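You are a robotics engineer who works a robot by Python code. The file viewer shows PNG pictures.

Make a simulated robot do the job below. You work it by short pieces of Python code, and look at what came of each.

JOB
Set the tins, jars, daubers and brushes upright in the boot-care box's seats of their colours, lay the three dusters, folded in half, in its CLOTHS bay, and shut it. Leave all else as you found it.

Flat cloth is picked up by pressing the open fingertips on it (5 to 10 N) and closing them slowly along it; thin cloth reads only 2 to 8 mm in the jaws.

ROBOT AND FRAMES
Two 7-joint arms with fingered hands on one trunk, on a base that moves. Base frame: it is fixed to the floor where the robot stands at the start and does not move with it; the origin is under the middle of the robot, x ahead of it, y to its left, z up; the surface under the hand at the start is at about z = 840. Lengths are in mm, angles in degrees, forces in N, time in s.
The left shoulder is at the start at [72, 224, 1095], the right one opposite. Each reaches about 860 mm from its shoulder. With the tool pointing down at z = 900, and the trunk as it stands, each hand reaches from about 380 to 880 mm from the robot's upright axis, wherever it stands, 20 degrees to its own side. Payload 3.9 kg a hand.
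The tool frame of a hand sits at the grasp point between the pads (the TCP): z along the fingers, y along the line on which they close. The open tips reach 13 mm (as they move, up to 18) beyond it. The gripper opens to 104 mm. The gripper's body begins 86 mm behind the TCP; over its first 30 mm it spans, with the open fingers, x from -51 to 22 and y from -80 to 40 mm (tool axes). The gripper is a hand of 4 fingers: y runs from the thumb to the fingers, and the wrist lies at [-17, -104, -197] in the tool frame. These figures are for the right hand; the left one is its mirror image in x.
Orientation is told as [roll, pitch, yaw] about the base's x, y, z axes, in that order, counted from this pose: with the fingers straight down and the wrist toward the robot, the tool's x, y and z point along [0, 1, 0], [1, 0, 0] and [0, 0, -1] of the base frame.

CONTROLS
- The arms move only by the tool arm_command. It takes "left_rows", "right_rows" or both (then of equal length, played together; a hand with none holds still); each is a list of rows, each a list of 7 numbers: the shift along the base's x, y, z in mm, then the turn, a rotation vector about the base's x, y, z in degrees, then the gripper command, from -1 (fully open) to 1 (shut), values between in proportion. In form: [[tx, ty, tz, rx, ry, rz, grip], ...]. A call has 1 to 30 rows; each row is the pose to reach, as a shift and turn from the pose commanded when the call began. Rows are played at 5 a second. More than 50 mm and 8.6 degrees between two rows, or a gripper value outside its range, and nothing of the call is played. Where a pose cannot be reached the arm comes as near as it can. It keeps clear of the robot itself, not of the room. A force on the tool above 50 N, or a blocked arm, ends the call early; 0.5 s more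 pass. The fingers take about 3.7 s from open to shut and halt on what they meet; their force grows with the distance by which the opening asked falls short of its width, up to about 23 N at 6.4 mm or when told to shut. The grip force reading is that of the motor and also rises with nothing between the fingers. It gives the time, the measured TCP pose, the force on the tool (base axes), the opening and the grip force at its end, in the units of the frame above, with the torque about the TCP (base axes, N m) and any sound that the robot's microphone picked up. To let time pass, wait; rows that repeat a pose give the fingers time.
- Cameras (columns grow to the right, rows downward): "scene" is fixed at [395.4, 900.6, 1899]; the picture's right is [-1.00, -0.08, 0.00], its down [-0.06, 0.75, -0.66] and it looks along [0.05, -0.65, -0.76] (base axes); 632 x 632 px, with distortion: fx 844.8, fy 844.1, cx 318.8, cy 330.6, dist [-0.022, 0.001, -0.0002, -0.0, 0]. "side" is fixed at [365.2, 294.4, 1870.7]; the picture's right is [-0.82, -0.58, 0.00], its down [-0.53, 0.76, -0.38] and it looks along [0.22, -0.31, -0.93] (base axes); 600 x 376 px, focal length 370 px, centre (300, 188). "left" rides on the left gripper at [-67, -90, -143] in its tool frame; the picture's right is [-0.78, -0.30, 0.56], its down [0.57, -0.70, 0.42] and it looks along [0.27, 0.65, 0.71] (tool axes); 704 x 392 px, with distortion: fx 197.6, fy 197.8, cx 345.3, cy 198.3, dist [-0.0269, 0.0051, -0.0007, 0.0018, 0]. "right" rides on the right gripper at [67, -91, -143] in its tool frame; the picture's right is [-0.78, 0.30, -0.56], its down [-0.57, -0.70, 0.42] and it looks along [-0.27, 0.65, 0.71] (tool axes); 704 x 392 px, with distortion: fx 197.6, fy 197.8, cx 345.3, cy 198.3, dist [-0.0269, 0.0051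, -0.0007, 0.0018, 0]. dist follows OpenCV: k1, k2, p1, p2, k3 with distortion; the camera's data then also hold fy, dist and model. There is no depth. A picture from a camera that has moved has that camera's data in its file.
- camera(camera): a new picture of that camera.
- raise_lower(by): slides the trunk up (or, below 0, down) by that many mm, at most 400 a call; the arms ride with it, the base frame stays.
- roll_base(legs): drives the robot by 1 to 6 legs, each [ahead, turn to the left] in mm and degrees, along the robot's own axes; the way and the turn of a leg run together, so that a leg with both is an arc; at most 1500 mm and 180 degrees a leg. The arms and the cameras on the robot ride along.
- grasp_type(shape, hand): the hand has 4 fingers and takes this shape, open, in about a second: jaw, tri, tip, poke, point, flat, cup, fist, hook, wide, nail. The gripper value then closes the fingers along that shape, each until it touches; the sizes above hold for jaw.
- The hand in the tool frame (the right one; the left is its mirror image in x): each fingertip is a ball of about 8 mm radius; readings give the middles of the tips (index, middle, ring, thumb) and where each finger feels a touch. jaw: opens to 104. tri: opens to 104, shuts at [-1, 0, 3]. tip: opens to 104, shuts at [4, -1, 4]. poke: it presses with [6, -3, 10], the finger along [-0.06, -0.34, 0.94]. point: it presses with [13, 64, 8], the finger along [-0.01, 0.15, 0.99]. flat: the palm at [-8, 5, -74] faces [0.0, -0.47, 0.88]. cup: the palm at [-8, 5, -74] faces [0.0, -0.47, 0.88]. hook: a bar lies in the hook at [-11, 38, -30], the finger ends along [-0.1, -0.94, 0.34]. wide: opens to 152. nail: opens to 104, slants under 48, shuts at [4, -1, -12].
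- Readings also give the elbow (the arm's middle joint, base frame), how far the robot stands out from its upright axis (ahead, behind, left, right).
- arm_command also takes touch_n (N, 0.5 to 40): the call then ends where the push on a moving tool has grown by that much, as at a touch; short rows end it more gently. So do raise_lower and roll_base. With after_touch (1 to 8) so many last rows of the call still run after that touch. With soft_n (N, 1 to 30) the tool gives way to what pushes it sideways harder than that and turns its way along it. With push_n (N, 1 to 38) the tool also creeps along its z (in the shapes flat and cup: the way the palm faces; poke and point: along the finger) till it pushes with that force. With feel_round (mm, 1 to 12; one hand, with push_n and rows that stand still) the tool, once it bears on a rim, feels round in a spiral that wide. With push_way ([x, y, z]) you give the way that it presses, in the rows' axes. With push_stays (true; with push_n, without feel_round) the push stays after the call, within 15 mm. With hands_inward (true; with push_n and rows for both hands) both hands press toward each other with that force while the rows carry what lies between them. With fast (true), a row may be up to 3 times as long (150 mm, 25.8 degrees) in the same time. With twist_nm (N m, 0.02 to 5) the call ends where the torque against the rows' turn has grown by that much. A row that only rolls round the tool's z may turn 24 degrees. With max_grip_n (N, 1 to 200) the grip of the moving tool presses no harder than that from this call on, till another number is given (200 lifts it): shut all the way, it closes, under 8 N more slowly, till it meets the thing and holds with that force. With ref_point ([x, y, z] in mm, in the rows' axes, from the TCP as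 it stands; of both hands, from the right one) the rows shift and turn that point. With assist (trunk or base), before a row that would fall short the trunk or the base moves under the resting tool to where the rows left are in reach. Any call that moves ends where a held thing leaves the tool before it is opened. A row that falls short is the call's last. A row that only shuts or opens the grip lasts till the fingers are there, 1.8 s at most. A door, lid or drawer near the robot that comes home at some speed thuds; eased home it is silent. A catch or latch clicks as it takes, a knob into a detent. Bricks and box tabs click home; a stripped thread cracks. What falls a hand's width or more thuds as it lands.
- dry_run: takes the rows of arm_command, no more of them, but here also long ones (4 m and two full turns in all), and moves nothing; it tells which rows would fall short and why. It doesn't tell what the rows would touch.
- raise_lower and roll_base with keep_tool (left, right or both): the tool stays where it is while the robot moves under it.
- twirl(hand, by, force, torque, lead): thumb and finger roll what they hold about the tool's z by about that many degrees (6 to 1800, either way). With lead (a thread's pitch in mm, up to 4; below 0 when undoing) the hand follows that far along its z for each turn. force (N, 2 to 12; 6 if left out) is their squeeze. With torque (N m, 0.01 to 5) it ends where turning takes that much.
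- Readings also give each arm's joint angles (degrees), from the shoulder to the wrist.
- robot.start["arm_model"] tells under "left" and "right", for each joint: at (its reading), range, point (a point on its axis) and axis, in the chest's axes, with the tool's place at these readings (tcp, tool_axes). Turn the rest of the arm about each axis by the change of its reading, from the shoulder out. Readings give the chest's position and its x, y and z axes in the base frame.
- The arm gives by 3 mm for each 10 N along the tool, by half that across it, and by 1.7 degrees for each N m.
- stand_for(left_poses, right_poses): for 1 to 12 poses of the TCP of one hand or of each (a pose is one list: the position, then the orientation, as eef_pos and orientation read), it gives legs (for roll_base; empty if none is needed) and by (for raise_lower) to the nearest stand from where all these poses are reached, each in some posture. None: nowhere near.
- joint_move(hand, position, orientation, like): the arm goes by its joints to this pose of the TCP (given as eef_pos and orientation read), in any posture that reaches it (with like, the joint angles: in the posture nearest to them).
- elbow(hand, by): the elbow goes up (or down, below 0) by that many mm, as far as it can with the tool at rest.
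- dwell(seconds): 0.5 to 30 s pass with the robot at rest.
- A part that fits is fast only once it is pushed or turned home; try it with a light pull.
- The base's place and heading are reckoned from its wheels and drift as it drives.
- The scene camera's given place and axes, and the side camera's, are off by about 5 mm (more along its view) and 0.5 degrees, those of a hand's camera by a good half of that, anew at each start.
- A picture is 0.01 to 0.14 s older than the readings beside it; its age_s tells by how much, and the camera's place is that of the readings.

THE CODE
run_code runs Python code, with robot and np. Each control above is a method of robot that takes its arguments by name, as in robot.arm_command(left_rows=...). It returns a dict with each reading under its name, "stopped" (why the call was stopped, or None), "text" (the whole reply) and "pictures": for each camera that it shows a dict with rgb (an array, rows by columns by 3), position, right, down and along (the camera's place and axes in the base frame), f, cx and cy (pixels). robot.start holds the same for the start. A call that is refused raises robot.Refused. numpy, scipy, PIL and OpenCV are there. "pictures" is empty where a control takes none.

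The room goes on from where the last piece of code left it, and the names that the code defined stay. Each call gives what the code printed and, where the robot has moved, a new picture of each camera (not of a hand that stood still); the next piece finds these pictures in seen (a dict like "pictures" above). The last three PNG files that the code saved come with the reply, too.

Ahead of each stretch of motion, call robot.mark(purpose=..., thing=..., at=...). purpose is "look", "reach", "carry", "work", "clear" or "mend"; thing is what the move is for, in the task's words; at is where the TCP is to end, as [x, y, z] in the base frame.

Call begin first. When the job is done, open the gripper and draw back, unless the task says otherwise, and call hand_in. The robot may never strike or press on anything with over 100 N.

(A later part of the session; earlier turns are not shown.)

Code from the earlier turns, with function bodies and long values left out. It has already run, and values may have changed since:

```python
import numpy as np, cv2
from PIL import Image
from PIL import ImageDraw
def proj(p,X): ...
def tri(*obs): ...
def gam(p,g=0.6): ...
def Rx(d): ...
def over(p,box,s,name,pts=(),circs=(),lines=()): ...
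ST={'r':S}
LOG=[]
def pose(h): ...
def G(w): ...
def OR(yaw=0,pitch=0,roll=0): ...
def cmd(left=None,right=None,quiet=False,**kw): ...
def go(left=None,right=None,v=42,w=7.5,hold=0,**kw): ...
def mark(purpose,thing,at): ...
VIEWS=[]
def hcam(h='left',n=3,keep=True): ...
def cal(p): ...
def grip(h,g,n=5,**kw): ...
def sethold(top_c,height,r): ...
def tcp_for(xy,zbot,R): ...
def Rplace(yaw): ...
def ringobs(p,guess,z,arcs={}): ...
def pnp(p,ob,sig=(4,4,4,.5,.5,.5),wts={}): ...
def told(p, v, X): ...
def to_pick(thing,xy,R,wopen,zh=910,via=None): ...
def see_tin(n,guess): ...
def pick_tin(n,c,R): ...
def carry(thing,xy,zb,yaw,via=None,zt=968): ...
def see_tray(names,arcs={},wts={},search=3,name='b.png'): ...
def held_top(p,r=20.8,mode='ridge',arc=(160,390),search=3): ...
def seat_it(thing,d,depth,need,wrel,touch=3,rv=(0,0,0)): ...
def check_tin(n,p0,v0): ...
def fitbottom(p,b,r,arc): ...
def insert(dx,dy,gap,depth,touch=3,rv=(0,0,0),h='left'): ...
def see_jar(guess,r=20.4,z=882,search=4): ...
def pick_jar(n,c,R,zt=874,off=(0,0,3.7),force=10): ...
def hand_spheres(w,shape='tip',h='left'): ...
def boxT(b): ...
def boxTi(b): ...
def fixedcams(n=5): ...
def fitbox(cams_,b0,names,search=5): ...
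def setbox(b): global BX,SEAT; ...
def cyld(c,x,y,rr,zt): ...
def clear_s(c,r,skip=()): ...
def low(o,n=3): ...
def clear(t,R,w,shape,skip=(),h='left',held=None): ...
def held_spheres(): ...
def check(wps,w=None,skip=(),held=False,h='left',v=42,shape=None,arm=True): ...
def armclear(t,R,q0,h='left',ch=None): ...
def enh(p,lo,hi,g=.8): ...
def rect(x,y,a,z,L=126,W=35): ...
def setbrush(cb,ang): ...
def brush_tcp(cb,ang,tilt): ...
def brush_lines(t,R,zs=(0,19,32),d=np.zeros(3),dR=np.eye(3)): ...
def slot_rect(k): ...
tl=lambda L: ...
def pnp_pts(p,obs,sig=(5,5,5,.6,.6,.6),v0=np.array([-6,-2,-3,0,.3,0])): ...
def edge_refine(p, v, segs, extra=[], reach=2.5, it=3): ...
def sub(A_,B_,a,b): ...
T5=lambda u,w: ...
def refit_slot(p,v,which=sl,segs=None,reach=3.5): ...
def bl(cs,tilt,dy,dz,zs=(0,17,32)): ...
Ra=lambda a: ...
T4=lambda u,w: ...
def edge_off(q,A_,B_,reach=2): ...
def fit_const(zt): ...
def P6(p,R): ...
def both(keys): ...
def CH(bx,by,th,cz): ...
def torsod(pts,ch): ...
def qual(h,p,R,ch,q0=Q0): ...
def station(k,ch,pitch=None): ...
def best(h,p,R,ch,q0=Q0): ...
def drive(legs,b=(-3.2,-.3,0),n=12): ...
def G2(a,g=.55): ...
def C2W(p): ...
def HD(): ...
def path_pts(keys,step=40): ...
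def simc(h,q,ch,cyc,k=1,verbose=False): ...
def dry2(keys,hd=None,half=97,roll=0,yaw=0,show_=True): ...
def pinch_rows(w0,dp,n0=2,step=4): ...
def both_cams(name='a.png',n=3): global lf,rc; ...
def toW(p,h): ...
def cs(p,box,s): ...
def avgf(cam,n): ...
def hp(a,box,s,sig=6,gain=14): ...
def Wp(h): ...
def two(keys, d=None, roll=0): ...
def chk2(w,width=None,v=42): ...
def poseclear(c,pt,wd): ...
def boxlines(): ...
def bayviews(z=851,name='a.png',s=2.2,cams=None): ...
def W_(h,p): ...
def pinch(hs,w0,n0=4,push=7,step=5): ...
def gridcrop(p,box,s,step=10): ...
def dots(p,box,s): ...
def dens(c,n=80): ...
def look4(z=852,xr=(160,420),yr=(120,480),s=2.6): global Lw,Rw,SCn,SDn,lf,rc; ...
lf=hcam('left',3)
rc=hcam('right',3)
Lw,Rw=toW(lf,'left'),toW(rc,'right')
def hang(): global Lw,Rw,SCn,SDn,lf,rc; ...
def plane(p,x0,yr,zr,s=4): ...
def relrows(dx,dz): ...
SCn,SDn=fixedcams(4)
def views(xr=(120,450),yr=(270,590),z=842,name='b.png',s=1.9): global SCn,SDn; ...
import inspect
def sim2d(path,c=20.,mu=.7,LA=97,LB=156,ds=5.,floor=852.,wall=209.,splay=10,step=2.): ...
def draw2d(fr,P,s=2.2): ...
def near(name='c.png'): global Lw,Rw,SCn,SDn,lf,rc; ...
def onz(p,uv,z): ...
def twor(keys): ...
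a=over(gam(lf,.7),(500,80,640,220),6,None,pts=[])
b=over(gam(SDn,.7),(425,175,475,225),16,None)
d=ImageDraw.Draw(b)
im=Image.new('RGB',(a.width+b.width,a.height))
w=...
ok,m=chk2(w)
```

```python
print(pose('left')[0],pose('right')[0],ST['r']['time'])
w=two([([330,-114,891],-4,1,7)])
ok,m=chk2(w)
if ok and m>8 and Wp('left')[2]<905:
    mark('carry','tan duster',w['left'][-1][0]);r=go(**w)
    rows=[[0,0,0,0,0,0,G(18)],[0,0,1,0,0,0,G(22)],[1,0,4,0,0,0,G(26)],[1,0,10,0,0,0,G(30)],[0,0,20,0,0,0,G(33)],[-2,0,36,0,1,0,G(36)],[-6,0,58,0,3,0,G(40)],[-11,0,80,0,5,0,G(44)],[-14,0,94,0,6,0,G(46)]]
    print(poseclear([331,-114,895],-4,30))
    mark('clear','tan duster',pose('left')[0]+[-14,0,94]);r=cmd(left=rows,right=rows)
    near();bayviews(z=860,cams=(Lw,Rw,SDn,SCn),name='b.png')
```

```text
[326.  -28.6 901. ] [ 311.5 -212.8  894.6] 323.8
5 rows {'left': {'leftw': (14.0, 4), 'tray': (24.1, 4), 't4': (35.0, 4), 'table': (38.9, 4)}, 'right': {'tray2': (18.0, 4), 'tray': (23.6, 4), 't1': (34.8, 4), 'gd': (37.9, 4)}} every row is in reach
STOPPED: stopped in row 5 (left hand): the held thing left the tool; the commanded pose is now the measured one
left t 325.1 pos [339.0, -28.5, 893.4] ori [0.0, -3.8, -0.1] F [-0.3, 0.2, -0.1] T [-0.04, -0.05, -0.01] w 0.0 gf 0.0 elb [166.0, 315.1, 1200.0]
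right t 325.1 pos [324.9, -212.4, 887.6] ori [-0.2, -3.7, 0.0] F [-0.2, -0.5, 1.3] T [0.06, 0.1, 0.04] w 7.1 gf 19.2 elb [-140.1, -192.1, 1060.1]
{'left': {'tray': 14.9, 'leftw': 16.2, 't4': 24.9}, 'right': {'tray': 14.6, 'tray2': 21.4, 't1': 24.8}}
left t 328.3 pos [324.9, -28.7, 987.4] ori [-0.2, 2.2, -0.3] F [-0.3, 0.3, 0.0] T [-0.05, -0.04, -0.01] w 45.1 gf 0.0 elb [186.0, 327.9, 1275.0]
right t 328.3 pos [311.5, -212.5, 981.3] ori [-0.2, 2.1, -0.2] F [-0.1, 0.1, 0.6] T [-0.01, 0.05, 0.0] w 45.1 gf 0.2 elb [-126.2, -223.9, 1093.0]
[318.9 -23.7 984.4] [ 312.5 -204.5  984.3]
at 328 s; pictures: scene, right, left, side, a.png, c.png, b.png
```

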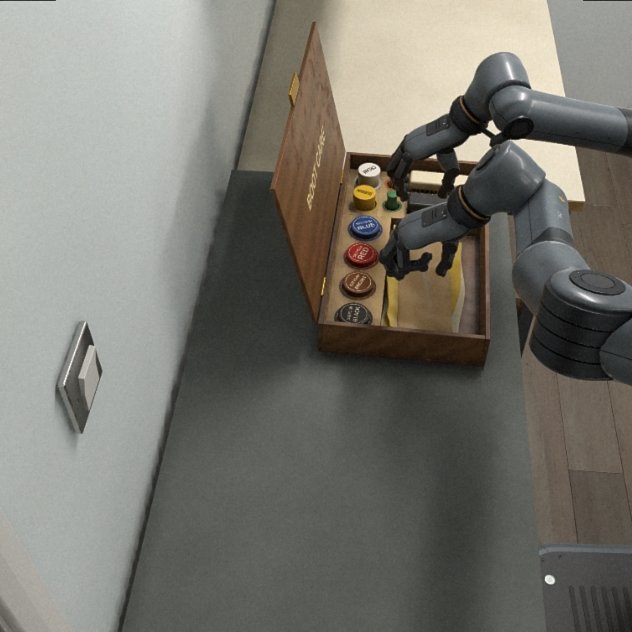

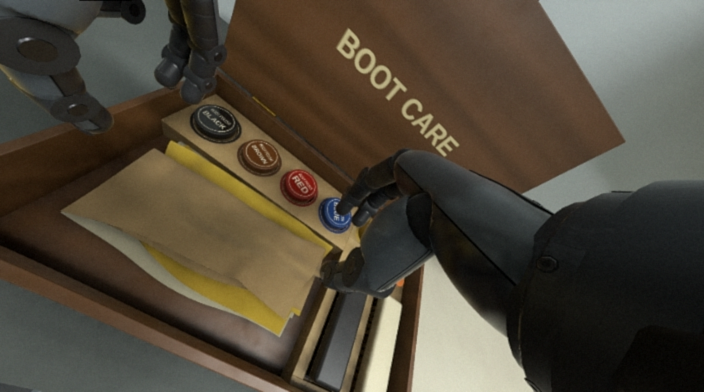

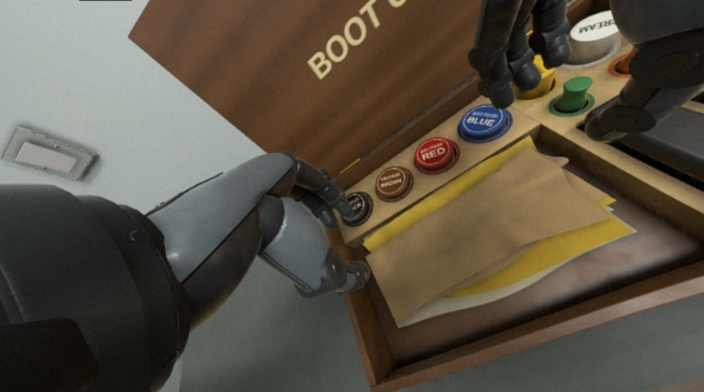

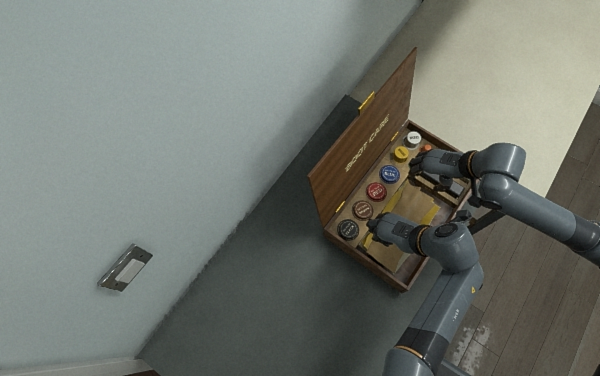

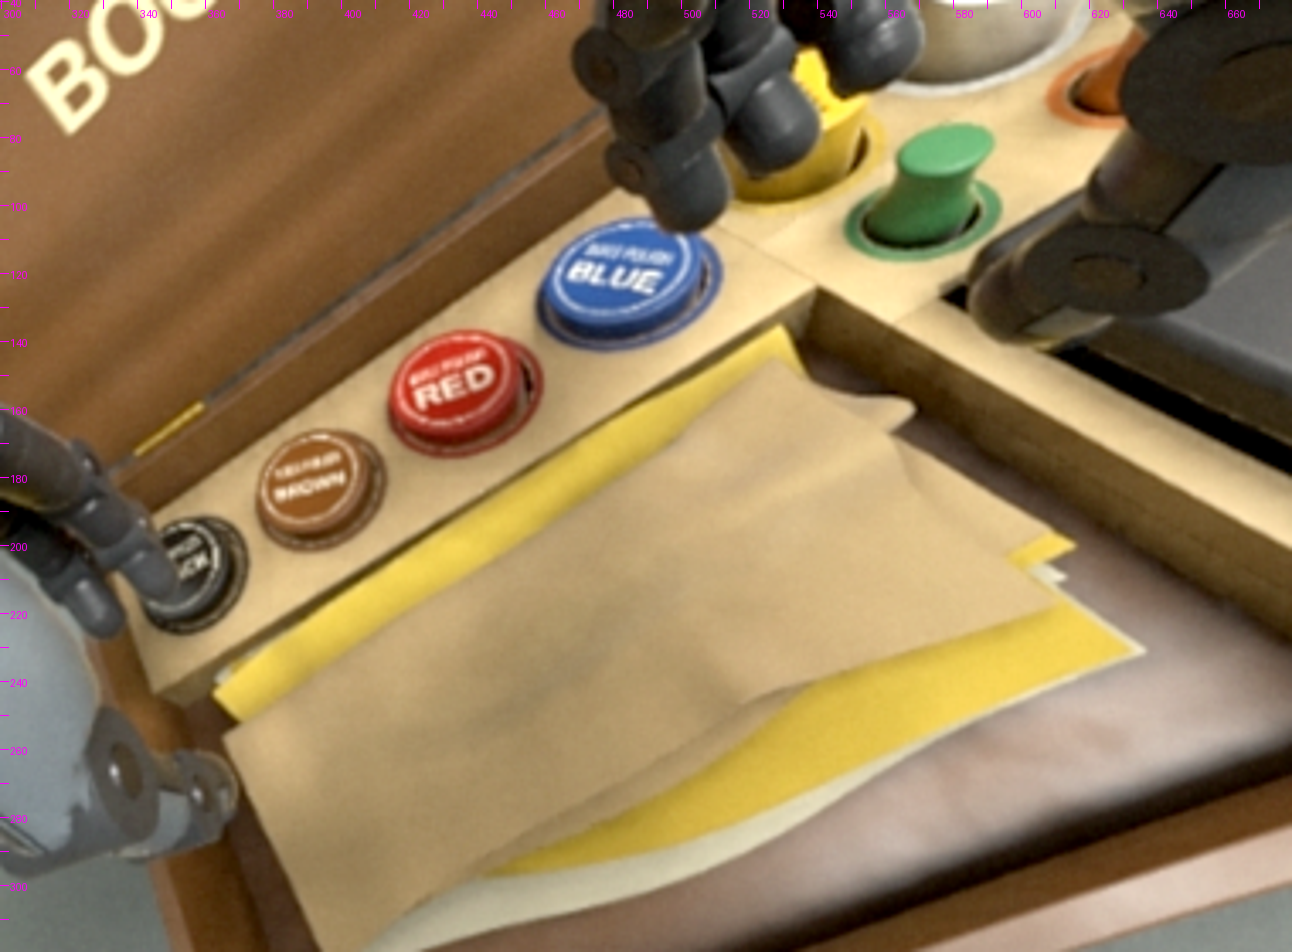

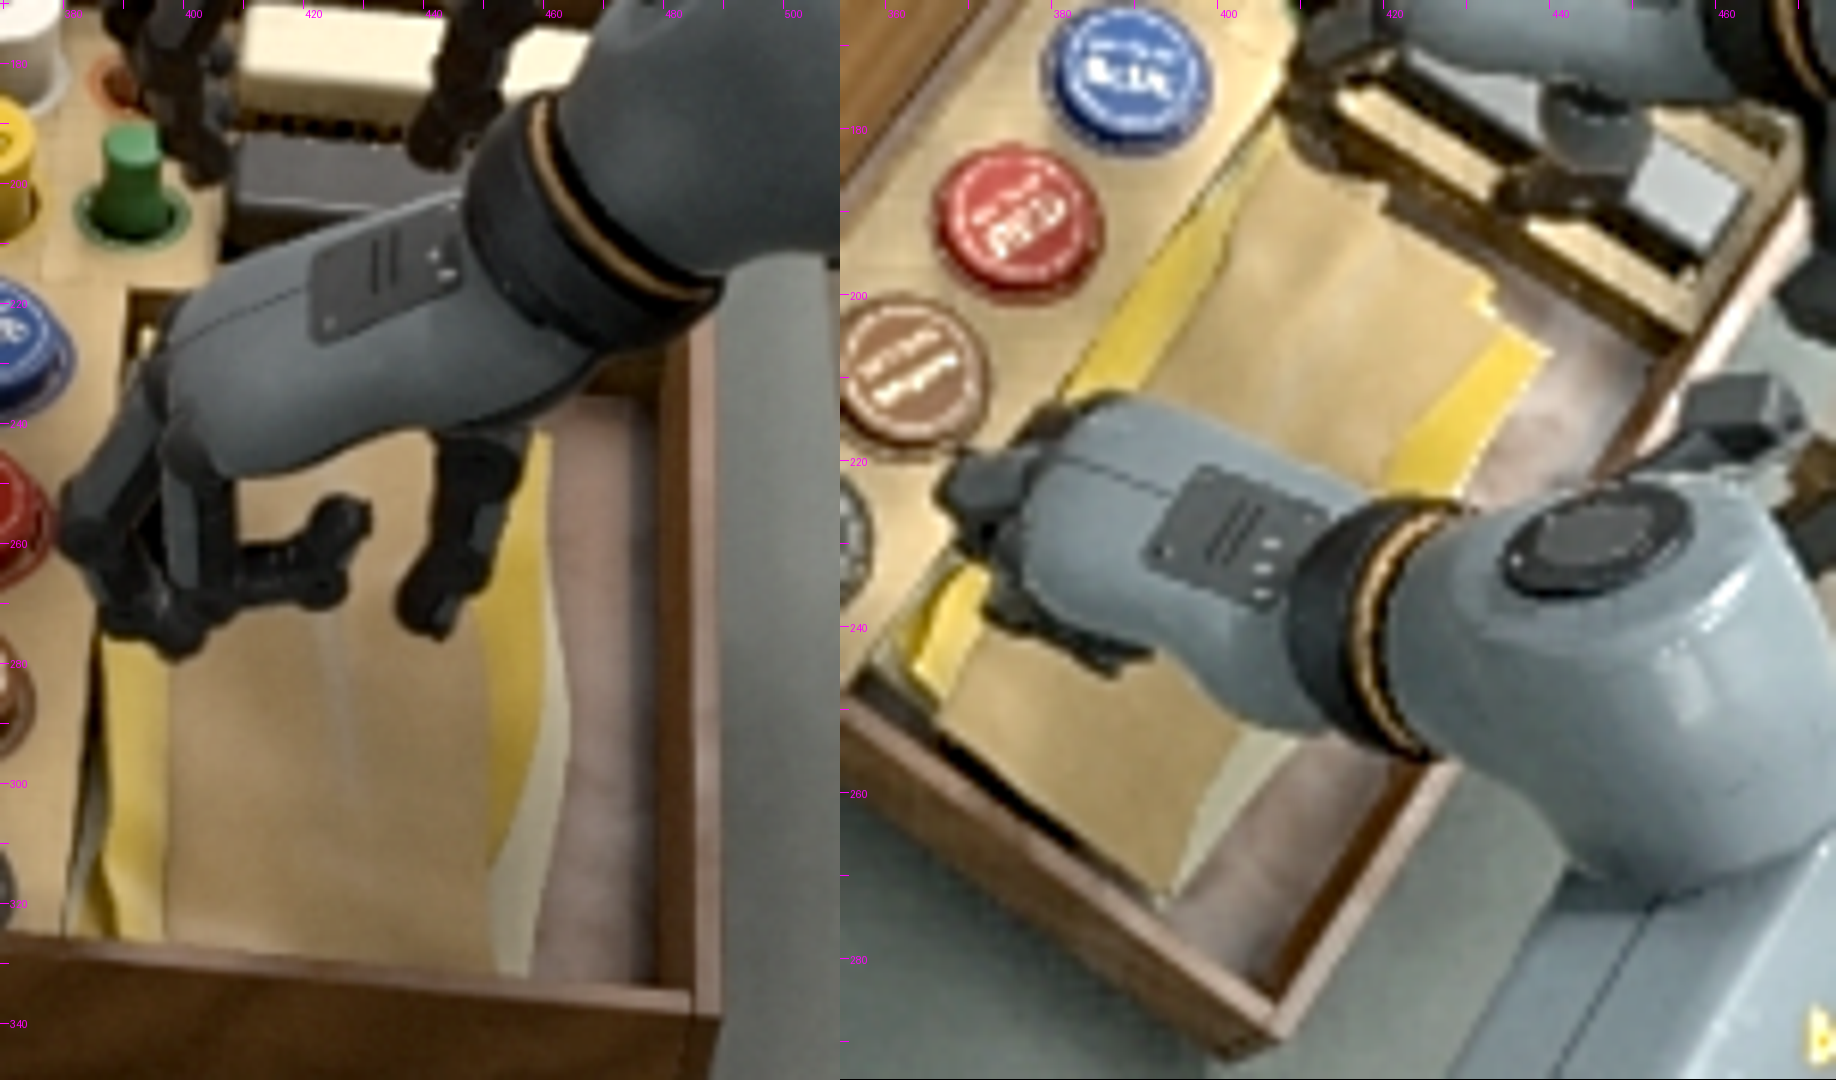

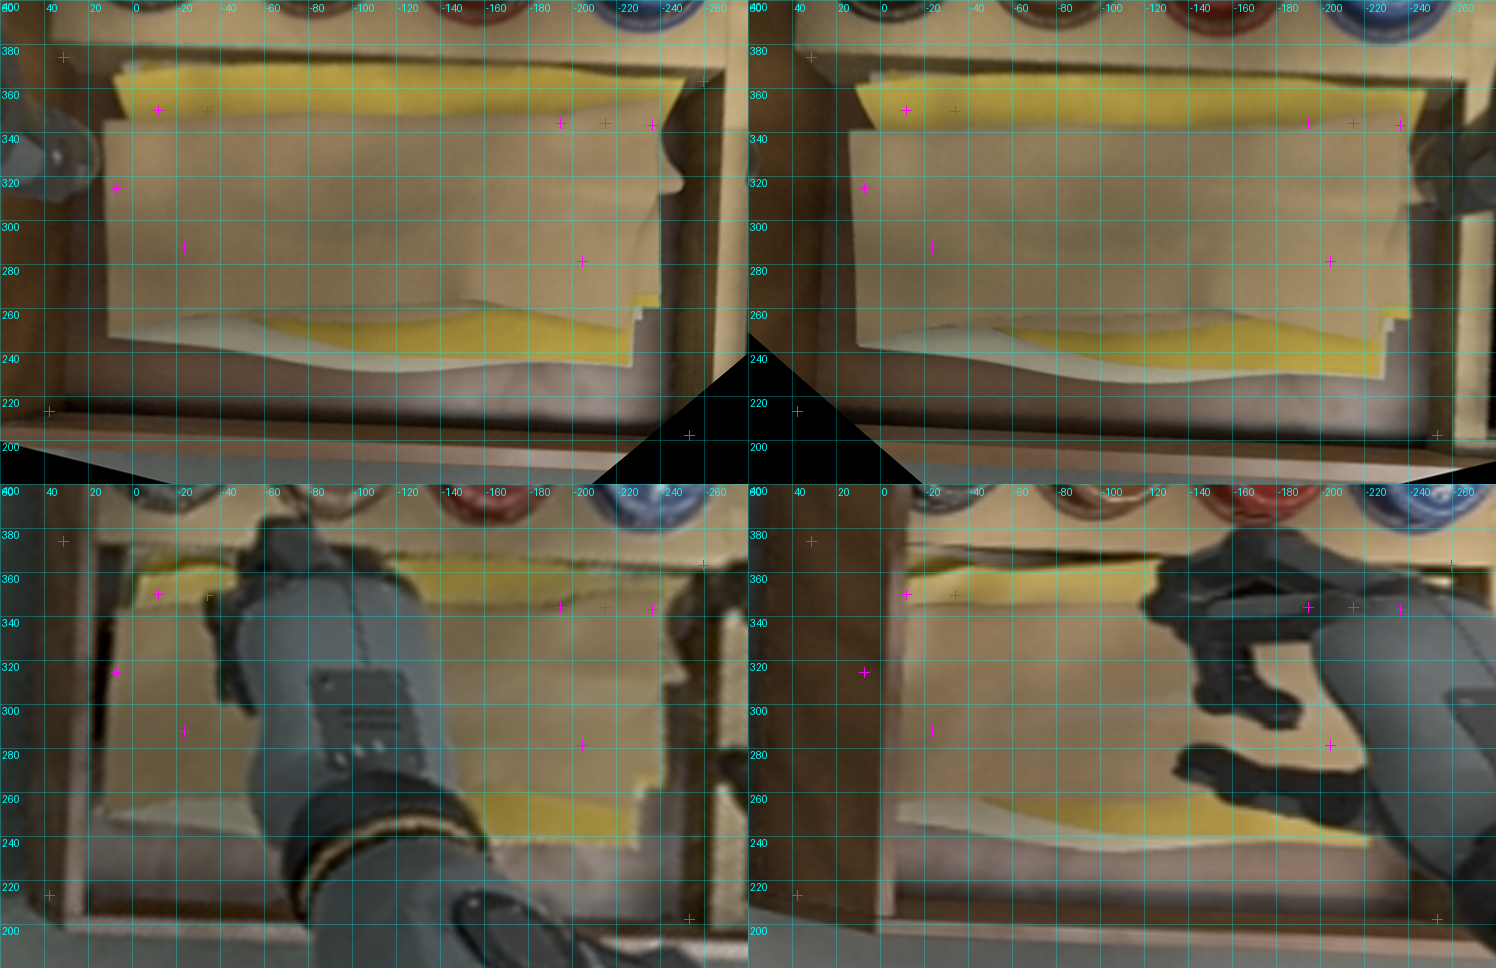

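```python
lf=hcam('left',8);rc=hcam('right',8);Lw,Rw=toW(lf,'left'),toW(rc,'right')
gridcrop(gam(lf,.7),(490,120,650,260),8).save('a.png');gridcrop(gam(rc,.7),(50,125,210,265),8).save('b.png')
for n,obs in [('fold L',[(Lw,(366,256)),(Rw,(153,149)),(SDn,(367,250.5))]),('A L',[(Lw,(399,327)),(Rw,(62,211)),(SDn,(394,273))]),('fold R',[(Lw,(529,146)),(SDn,(407,181))]),('A R',[(Lw,(611,218)),(Rw,(287,318)),(SDn,(434,207))]),('bump',[(Lw,(568,160)),(SDn,(420,187))])]:print(n,tri(*obs))
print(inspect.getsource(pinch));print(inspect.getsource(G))
for i,r_ in enumerate(LOG[-75:]):
    print(len(LOG)-75+i,r_['time'],[(r_[h+'_shape'],r_[h+'_grip_width'],np.round(r_[h+'_eef_pos']).astype(int).tolist(),r_[h+'_contact_force'][2]) for h in('left','right')],(r_['stopped'] or '')[:50])
```

```text
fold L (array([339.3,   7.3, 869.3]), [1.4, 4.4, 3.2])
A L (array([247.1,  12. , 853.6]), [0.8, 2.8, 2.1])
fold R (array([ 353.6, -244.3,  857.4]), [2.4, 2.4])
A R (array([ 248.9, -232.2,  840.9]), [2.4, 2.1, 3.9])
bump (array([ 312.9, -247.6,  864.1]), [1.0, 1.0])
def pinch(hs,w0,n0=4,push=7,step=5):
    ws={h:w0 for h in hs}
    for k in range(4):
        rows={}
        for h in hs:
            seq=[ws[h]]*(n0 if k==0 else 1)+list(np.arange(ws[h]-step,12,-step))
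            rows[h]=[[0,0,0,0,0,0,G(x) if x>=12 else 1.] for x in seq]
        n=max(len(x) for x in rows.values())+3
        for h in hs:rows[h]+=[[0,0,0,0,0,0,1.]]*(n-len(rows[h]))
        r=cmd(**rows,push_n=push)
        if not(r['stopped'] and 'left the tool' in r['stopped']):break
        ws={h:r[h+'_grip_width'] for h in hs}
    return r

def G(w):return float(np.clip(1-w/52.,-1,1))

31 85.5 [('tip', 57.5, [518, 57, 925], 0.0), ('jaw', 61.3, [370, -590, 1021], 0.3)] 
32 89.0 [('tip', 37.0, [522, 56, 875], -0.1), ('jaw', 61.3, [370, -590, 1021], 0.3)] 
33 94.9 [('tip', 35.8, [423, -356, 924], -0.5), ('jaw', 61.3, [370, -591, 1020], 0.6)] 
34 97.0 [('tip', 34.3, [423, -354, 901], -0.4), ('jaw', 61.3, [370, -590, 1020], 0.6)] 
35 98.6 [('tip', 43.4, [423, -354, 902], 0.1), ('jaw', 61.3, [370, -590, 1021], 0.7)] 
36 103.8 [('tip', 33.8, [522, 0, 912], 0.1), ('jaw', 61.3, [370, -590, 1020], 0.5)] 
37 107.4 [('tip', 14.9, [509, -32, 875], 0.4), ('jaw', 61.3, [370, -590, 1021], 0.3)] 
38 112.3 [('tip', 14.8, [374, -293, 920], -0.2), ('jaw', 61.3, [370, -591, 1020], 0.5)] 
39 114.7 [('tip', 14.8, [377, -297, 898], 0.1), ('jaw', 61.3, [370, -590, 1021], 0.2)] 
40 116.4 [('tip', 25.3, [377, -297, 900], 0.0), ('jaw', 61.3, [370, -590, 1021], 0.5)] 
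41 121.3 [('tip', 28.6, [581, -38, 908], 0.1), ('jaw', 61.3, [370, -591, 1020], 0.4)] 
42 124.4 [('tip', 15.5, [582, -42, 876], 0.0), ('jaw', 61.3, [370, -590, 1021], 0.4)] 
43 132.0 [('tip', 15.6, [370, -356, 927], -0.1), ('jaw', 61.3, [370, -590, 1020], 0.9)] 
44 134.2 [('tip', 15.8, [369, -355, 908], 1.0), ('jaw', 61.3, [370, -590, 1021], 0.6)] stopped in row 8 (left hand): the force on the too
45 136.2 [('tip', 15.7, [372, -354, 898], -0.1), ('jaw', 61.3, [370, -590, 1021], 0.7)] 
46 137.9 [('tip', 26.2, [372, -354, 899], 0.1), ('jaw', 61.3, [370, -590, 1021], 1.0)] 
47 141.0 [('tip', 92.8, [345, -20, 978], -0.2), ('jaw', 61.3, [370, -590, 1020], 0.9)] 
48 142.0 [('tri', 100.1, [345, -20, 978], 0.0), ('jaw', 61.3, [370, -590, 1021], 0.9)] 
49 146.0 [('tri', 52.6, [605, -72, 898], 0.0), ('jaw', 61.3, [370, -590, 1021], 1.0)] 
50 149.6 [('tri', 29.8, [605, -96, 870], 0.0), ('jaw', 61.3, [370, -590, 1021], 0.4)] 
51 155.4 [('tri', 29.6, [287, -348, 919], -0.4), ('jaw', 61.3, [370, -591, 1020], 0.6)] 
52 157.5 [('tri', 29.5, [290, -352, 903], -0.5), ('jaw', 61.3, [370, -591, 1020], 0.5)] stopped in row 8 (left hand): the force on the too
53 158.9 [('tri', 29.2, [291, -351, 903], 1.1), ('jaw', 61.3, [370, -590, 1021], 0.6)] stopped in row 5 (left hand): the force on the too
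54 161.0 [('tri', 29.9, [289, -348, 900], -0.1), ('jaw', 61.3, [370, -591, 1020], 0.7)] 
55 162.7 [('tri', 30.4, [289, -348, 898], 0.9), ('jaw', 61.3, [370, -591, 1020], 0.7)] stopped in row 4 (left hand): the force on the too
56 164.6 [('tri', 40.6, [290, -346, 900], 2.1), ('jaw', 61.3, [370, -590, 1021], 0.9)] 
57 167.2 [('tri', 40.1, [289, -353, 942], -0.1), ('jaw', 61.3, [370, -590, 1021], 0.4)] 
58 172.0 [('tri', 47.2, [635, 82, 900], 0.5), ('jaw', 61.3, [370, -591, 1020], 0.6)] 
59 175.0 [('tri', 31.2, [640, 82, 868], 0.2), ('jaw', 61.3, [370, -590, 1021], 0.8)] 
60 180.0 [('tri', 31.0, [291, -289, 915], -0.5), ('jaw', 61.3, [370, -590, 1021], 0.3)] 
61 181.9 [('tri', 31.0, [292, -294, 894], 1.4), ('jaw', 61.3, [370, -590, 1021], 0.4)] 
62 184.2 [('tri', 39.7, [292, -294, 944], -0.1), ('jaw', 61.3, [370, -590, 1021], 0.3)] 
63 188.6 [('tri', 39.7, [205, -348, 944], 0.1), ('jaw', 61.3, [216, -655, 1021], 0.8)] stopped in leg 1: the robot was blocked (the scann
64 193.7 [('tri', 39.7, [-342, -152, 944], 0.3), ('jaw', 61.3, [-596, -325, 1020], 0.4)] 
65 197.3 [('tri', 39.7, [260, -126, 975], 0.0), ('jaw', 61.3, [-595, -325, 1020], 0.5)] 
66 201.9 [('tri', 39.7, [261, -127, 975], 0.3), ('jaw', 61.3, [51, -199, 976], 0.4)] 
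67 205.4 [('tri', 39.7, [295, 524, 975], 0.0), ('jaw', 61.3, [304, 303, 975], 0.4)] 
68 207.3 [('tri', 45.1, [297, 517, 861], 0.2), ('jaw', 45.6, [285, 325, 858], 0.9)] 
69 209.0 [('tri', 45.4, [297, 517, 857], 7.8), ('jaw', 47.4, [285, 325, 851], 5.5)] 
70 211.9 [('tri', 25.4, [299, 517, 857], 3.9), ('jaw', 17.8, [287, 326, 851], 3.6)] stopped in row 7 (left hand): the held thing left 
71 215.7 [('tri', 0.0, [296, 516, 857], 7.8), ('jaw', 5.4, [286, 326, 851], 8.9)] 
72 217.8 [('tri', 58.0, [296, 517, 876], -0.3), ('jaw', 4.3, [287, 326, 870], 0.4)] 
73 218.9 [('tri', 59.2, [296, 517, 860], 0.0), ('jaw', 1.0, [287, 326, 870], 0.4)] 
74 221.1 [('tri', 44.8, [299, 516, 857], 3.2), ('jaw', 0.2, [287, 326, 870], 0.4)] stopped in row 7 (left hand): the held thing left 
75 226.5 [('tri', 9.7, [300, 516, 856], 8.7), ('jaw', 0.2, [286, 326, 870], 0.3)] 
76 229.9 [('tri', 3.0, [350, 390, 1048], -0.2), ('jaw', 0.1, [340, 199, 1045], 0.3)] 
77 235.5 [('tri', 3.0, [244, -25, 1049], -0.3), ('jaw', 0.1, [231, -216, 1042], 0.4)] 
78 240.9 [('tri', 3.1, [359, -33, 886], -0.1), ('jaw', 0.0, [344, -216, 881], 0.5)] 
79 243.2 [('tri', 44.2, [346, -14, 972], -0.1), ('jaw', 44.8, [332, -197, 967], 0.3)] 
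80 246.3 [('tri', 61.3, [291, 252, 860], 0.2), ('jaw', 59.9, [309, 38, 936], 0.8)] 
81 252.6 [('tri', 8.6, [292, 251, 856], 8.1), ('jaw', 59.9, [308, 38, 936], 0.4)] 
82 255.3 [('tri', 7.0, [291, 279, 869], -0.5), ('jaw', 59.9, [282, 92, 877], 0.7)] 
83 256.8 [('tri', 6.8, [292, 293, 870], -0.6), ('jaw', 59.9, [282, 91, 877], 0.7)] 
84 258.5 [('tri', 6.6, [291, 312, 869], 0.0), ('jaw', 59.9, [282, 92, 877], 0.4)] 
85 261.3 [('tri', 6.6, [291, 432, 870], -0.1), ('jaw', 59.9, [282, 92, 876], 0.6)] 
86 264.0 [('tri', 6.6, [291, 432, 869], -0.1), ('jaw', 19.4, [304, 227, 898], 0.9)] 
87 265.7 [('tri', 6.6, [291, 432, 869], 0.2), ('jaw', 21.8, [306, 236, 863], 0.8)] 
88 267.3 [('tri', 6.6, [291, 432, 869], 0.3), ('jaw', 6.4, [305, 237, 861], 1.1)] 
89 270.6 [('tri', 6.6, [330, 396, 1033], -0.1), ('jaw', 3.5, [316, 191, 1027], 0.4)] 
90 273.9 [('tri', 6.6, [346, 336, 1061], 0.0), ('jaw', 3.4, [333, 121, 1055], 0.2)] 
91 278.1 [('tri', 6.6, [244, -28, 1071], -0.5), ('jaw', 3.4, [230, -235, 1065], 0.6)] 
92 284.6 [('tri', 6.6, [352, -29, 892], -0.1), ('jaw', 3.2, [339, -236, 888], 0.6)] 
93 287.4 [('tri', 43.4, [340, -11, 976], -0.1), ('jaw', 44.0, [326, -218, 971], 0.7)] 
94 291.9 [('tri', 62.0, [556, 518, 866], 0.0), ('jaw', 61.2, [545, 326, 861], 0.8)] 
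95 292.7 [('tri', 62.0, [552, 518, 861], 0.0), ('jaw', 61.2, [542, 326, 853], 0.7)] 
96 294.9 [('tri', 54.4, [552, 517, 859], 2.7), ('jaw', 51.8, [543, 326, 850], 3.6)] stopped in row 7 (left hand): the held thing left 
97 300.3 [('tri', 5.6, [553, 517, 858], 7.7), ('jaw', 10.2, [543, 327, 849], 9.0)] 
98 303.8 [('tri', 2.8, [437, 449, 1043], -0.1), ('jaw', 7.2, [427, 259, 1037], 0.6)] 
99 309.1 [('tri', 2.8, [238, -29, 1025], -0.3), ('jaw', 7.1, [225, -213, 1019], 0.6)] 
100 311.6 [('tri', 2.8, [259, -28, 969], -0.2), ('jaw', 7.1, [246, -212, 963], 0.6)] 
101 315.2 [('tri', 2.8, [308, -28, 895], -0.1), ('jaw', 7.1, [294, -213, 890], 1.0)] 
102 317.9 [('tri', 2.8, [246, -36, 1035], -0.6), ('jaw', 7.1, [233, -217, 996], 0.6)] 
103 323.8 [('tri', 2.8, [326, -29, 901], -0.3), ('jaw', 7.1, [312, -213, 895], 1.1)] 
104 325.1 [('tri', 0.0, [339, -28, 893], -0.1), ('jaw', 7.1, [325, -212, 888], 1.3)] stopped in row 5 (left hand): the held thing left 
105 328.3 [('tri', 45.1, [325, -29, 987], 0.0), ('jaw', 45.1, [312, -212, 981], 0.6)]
at 328 s; pictures: a.png, b.png
```

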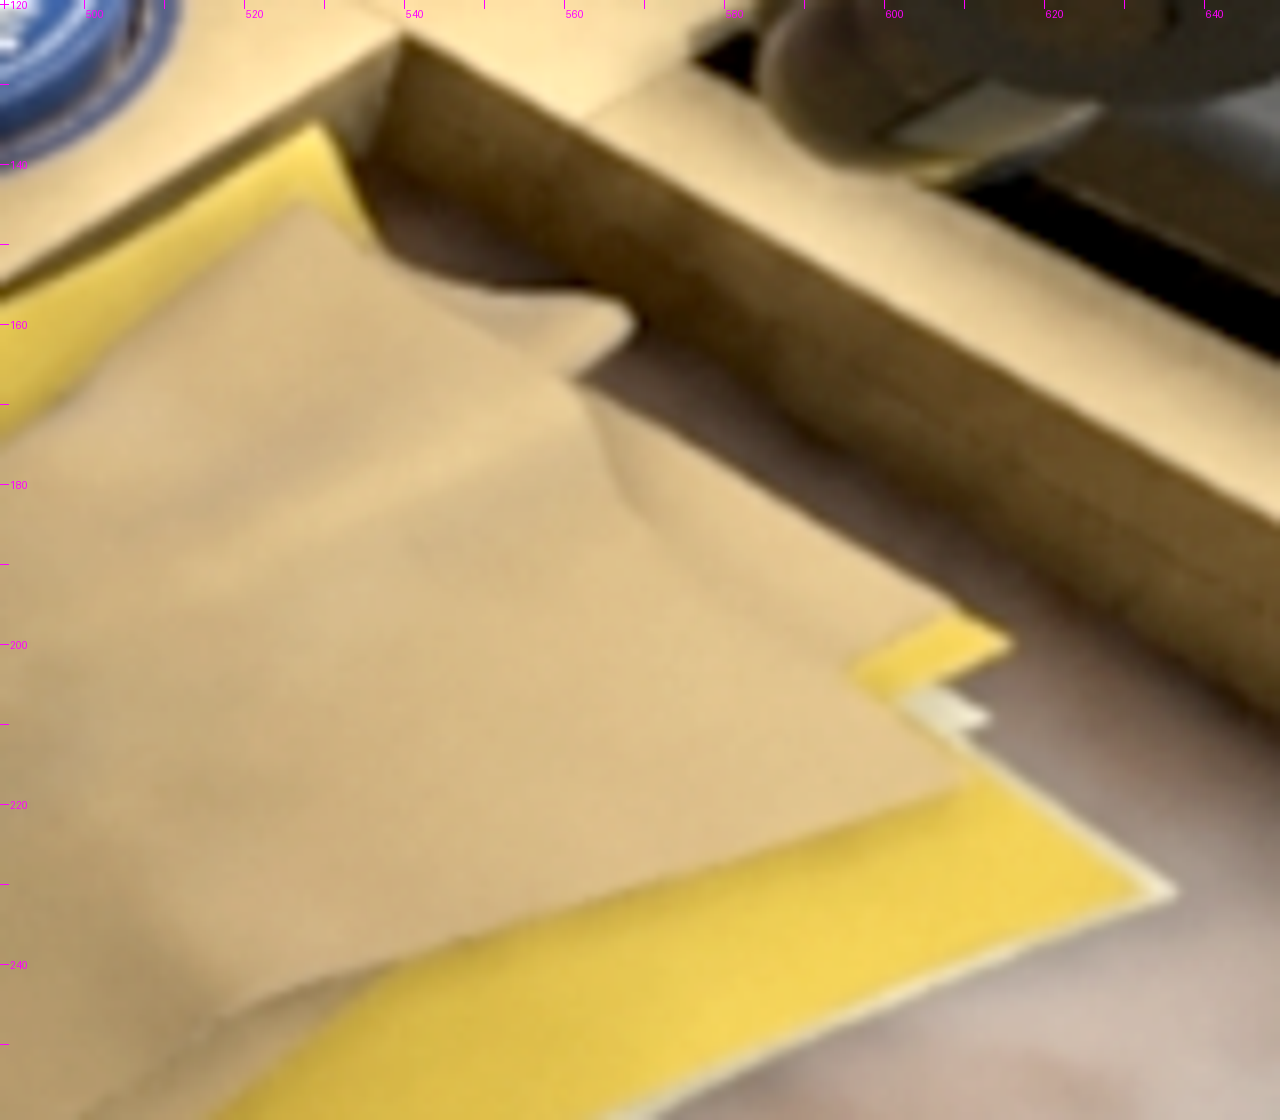

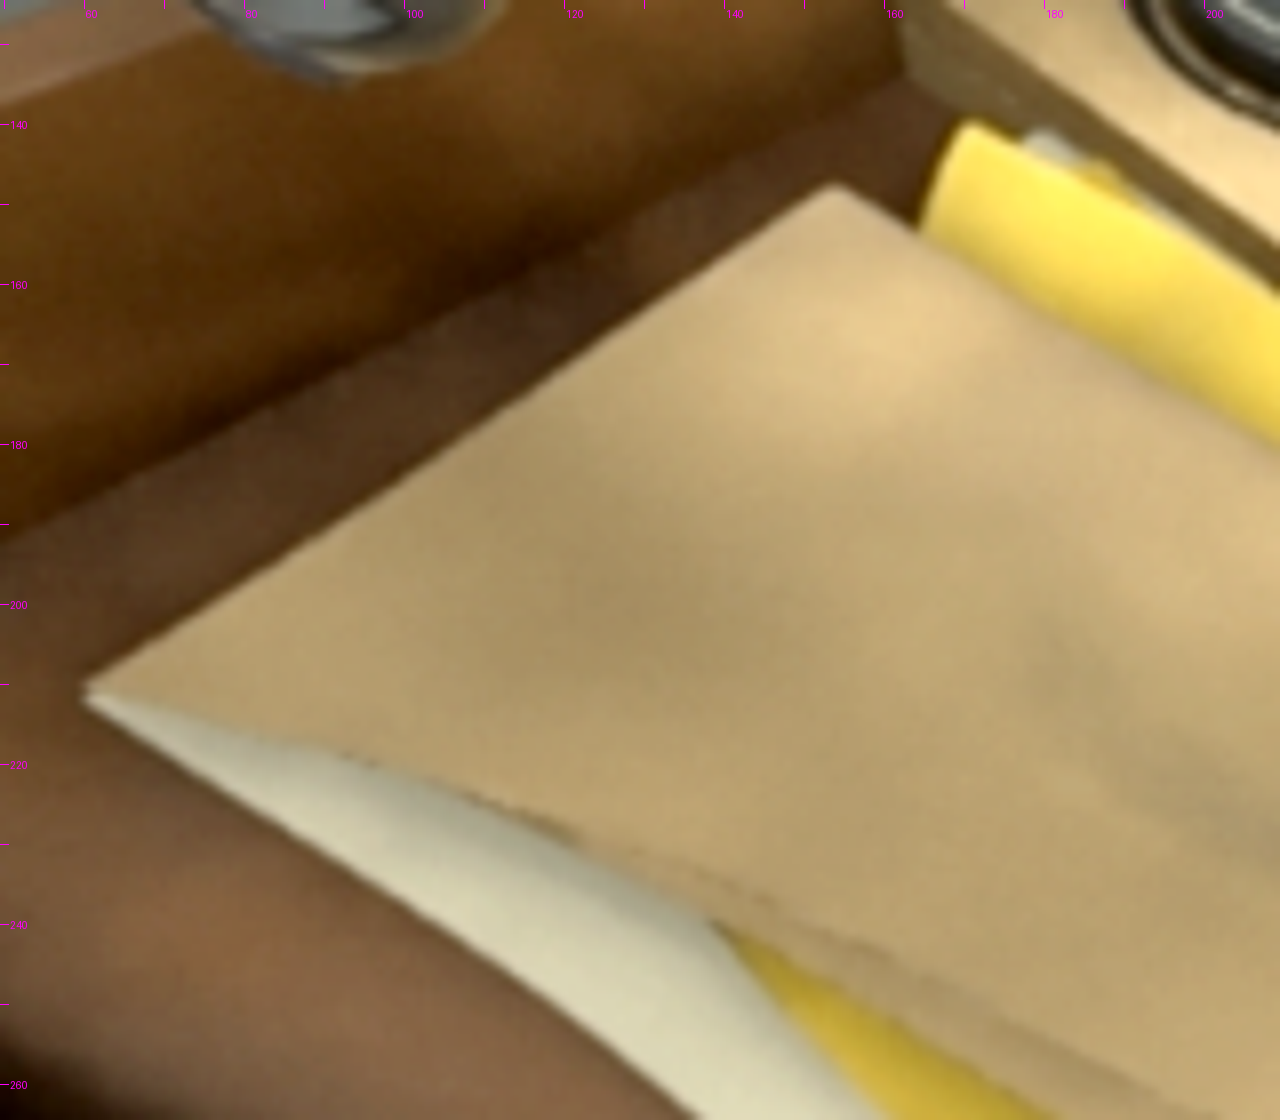

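```python
for i in(48,49,50,56,68,69,70,72,73,74,80,93,94,95,96,105):
    r_=LOG[i]
    for h in('left','right'):
        if h=='right' and i not in(68,69,95,96,105):continue
        print(i,h,r_[h+'_shape'],r_[h+'_grip_width'],r_[h+'_eef_pos'][2],r_[h+'_orientation'],'F',r_[h+'_contact_force'],'T',r_[h+'_wrist_torque'],r_[h+'_fingertips'])
print([l for l in LOG[69]['text'].split('\n') if 'touch' in l.lower()],[k for k in LOG[69] if 'touch' in k])
print([ (i,l) for i,r_ in enumerate(LOG) for l in r_['text'].split('\n') if 'touch' in l.lower()][-8:])
SCn,SDn=fixedcams(10)
a=gridcrop(gam(SCn,.8),(265,50,325,130),12);b_=gridcrop(gam(SDn,.8),(345,80,390,125),20)
im=Image.new('RGB',(a.width+b_.width,max(a.height,b_.height)));im.paste(a,(0,0));im.paste(b_,(a.width,0));im.save('a.png')
# earlier hand-camera views that show the tab
tab=np.array([527,-190,1180.]);c_=[]
for i,p in enumerate(VIEWS):
    try:
        q=cal(p);d=tab-q['position'];z=d@q['along']
        if z>0:
            u,v=proj(q,tab)
            if 10<u<694 and 10<v<382:c_.append((round(float(z)),i,int(u),int(v)))
    except Exception as e:pass
print(sorted(c_)[:10])
```

```text
48 left tri 100.1 978.0 [-4.9, -6.8, -68.1] F [0.2, 0.2, 0.0] T [-0.03, 0.01, -0.03] [[-12.3, 57.2, 3.1], [11.0, 54.2, 4.0], [30.2, -6.9, -54.2], [0.0, -59.8, 0.8]]
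49 left tri 52.6 898.4 [-4.8, -8.4, -93.3] F [0.1, 0.5, 0.0] T [-0.07, 0.0, 0.0] [[-10.0, 33.2, 4.2], [10.9, 34.4, 3.7], [30.2, -6.9, -54.2], [0.3, -35.7, 3.4]]
50 left tri 29.8 869.8 [-4.3, -4.9, -94.5] F [-0.2, 0.0, 0.0] T [0.0, -0.04, 0.02] [[-9.0, 22.1, 3.6], [10.5, 22.2, 4.4], [30.7, -6.5, -61.5], [0.2, -25.0, 2.0]]
56 left tri 40.6 900.1 [-4.6, -19.0, -92.1] F [0.4, -0.2, 2.1] T [0.04, 0.01, -0.04] [[-8.2, 27.8, 3.5], [11.7, 27.1, 3.2], [30.2, -4.8, -64.4], [-0.3, -31.2, 2.6]]
68 left tri 45.1 861.3 [-0.1, 0.1, 0.0] F [0.2, 0.5, 0.2] T [-0.07, 0.03, -0.04] [[-10.5, 31.6, 4.2], [11.4, 30.7, 4.3], [30.1, -7.2, -54.5], [-0.5, -32.1, 2.9]]
68 right jaw 45.6 858.3 [-0.1, -0.1, -0.3] F [-0.6, 0.0, 0.9] T [-0.01, 0.0, 0.0] [[9.4, 31.0, 4.7], [-10.6, 30.8, 3.8], [-32.6, 30.7, 1.1], [-0.5, -32.1, 2.7]]
69 left tri 45.4 857.0 [0.1, -0.6, 0.0] F [-0.3, 1.1, 7.8] T [0.02, -0.2, 0.0] [[-10.8, 29.8, 4.7], [10.8, 30.7, 2.9], [30.1, -7.2, -54.5], [-0.5, -32.1, 2.9]]
69 right jaw 47.4 851.4 [0.1, -0.2, 0.1] F [0.0, -1.2, 5.5] T [-0.01, -0.06, -0.05] [[9.4, 31.0, 4.7], [-11.5, 30.4, 2.8], [-32.6, 30.7, 1.1], [0.2, -31.9, 2.1]]
70 left tri 25.4 857.0 [-0.1, -1.9, 0.0] F [2.3, 0.0, 3.9] T [-0.03, 0.0, 0.0] [[-9.6, 20.6, 3.9], [10.7, 20.3, 3.7], [30.1, -7.2, -54.5], [-0.3, -20.2, 3.1]]
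72 left tri 58.0 875.9 [-0.1, -1.7, 0.0] F [-0.2, 0.4, -0.3] T [-0.07, -0.06, -0.03] [[-10.5, 38.4, 4.1], [11.4, 38.1, 4.3], [29.2, -7.5, -54.0], [-0.2, -40.2, 2.2]]
73 left tri 59.2 860.0 [-0.1, -1.7, 0.0] F [0.1, 0.0, 0.0] T [-0.01, 0.0, -0.01] [[-10.5, 38.4, 4.1], [11.0, 39.3, 4.0], [29.2, -7.5, -54.0], [-0.2, -40.2, 2.2]]
74 left tri 44.8 857.4 [-0.1, -1.8, 0.0] F [1.7, -0.3, 3.2] T [0.0, 0.04, 0.02] [[-10.6, 33.7, 3.4], [11.4, 30.7, 3.4], [29.2, -7.5, -54.0], [0.2, -30.5, 3.4]]
80 left tri 61.3 860.1 [0.0, -1.5, 0.1] F [0.0, 0.2, 0.2] T [-0.04, -0.01, -0.01] [[-10.3, 37.1, 3.7], [11.3, 38.1, 3.9], [30.1, -7.6, -54.2], [0.6, -39.7, 3.5]]
93 left tri 43.4 976.5 [0.1, 0.2, -0.3] F [0.0, 0.0, -0.1] T [-0.01, -0.01, 0.0] [[-9.5, 29.1, 3.5], [10.6, 30.9, 4.6], [29.9, -7.0, -54.2], [0.0, -31.4, 3.1]]
94 left tri 62.0 866.5 [-0.2, -1.3, -0.1] F [-0.1, 0.5, 0.0] T [-0.08, -0.02, -0.03] [[-10.3, 37.6, 3.9], [10.8, 38.2, 4.6], [29.9, -7.0, -54.2], [-0.6, -38.9, 2.6]]
95 left tri 62.0 860.9 [-0.2, -1.8, 0.0] F [0.0, 0.1, 0.0] T [-0.03, -0.01, -0.01] [[-10.3, 37.6, 3.9], [10.8, 38.2, 4.6], [29.9, -7.0, -54.2], [-0.6, -38.9, 2.6]]
95 right jaw 61.2 853.1 [0.1, -1.2, 0.2] F [-0.1, -0.5, 0.7] T [0.06, 0.05, 0.03] [[10.1, 37.8, 3.6], [-10.6, 37.5, 4.2], [-33.0, 38.4, 0.2], [-0.8, -38.2, 3.4]]
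96 left tri 54.4 859.2 [-0.2, -1.6, 0.0] F [2.2, 0.1, 2.7] T [-0.04, 0.04, -0.02] [[-10.2, 34.8, 3.4], [10.7, 33.6, 3.9], [29.9, -7.0, -54.2], [-0.1, -38.1, 3.8]]
96 right jaw 51.8 849.9 [0.3, -1.0, 0.4] F [2.0, -0.6, 3.6] T [0.08, 0.11, 0.04] [[9.6, 33.6, 3.6], [-11.3, 32.7, 4.0], [-32.5, 34.9, -0.4], [0.0, -36.7, 2.5]]
105 left tri 45.1 987.4 [-0.2, 2.2, -0.3] F [-0.3, 0.3, 0.0] T [-0.05, -0.04, -0.01] [[-10.3, 30.8, 3.9], [11.8, 30.9, 4.4], [30.6, -7.0, -53.4], [-0.3, -31.5, 3.2]]
105 right jaw 45.1 981.3 [-0.2, 2.1, -0.2] F [-0.1, 0.1, 0.6] T [-0.01, 0.05, 0.0] [[10.0, 31.5, 4.0], [-10.8, 31.5, 4.5], [-32.1, 30.6, 0.6], [-0.2, -31.1, 2.8]]
[] []
[(53, 'left_touch: [[-9.0, 17.7, 3.9], [10.6, 16.2, 3.2], -, [-0.2, -18.3, 3.1]]'), (54, 'left_touch: [[-8.6, 17.3, 3.3], [10.8, 16.1, 3.0], -, [0.6, -19.4, 3.4]]'), (55, 'left_touch: [[-8.9, 16.0, 2.5], [11.8, 17.3, 5.0], -, [-0.4, -19.0, 2.8]]'), (56, 'left_touch: [-, -, -, [-3.8, -34.0, 13.0]]'), (59, 'left_touch: [[-8.8, 17.4, 3.2], [11.1, 17.2, 3.1], -, [1.4, -19.4, 3.0]]'), (60, 'left_touch: [[-9.1, 17.1, 3.3], [11.2, 16.4, 3.0], -, [0.6, -19.6, 3.5]]'), (61, 'left_touch: [[-9.4, 16.4, 2.7], [11.7, 17.0, 3.1], -, [1.2, -20.1, 3.7]]'), (70, 'left_touch: [-, -, -, [-3.6, -24.0, 13.3]]')]
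[(231, 1, 293, 276), (259, 103, 626, 220), (266, 71, 664, 253), (268, 99, 669, 232), (268, 101, 670, 232)]
at 328 s; pictures: a.png
```

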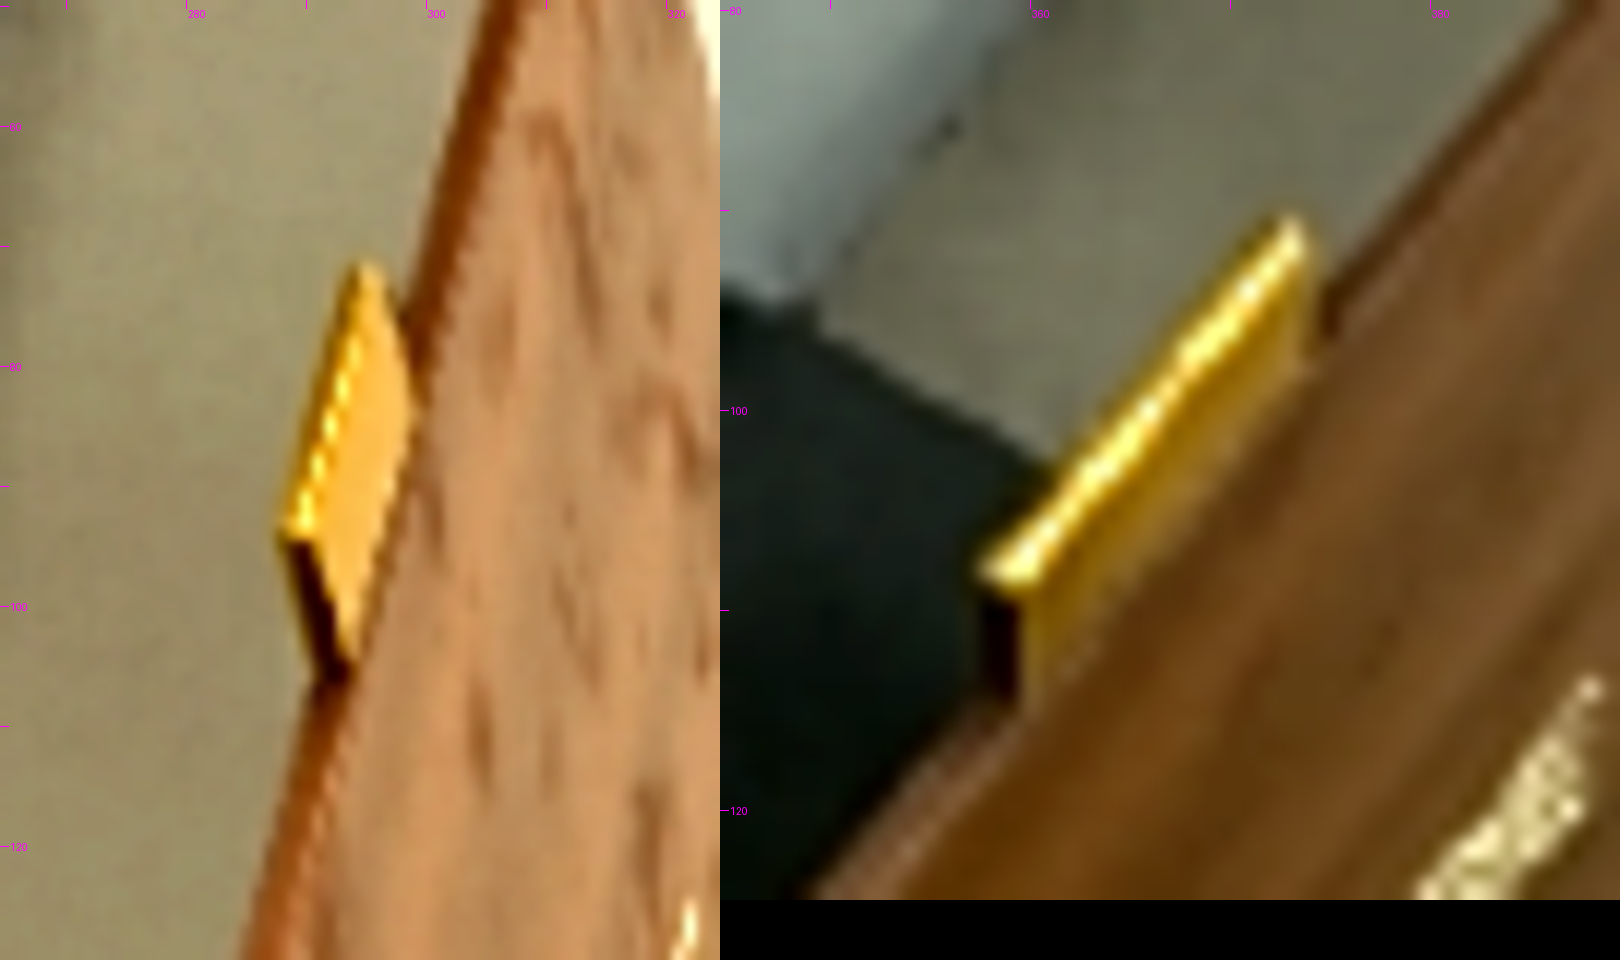

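```python
TAB={}
for n,a_,b_ in[('tl',(290,94.5),(360.5,108.3)),('tr',(296.2,72),(374,91.5)),('bl',(293.7,104.8),(359.7,115)),('br',(299.4,83.5),(374,98)),('tlb',(287.3,94),(357.3,108))]:
    TAB[n]=tri((SCn,a_),(SDn,b_));print(n,TAB[n])
wl=[(W_('left',[303,-45,930]),OR(0,0),G(50),22),(W_('left',[299,-50,884]),OR(0,-2.5),G(52),12)]
wr=[(W_('right',[311,-226,930]),OR(6,0),G(50),22),(W_('right',[308,-233,884]),OR(7,-2.5),G(46),12)]
for h,p,R,wd in(('left',[299,-50,868],OR(0,-2.5),52),('left',[287,-50,866],OR(0,-2.5),76),('right',[308,-233,868],OR(7,-2.5),46),('right',[291,-235,866],OR(7,-2.5),80)):
    Sx=hand_spheres(wd,'tri',h);print(h,low(clear_s(np.array(p)+Sx[:,:3]@R.T,Sx[:,3]),5))
w={'left':wl,'right':wr}
sh=ST['r']['right_shape'];ST['r']['right_shape']='tri';print(chk2(w));ST['r']['right_shape']=sh
```

```text
tl (array([ 527.2, -166.7, 1185.3]), [0.4, 0.4])
tr (array([ 523.8, -217.8, 1191.3]), [0.3, 0.3])
bl (array([ 521.6, -158.3, 1173.7]), [0.0, 0.0])
br (array([ 519.1, -216.6, 1172.4]), [0.2, 0.2])
tlb (array([ 531.1, -159.1, 1191.3]), [0.5, 0.5])
left {'table': 15.0, 'tray': 21.5, 'front': 35.6, 'leftw': 37.9, 't3': 40.8}
left {'table': 12.5, 'front': 19.1, 'tray': 22.5, 'leftw': 38.2, 't3': 43.5}
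right {'tray': 8.5, 'tray2': 8.5, 'table': 15.2, 'gd': 22.5, 't1': 26.4}
right {'tray2': 3.4, 'tray': 9.8, 'table': 12.4, 'front': 28.8, 't1': 30.0}
9 rows {'left': {'tray': (28.5, 8), 'table': (31.0, 8), 'front': (37.8, 8), 'leftw': (38.6, 7)}, 'right': {'tray2': (12.0, 8), 'tray': (16.1, 8), 'gd': (25.7, 8), 't1': (30.1, 8)}} left hand would fall short: row 7, 8, 9 (row 7: the arm would meet the robot's body; short by 8.0 mm and 0.0 degrees; the last pose is in reach with the trunk moved by -50.0 mm; with assist the robot looks for a place from which the rows are in reach)
(False, 12.0)
at 328 s; pictures: scene, side
```

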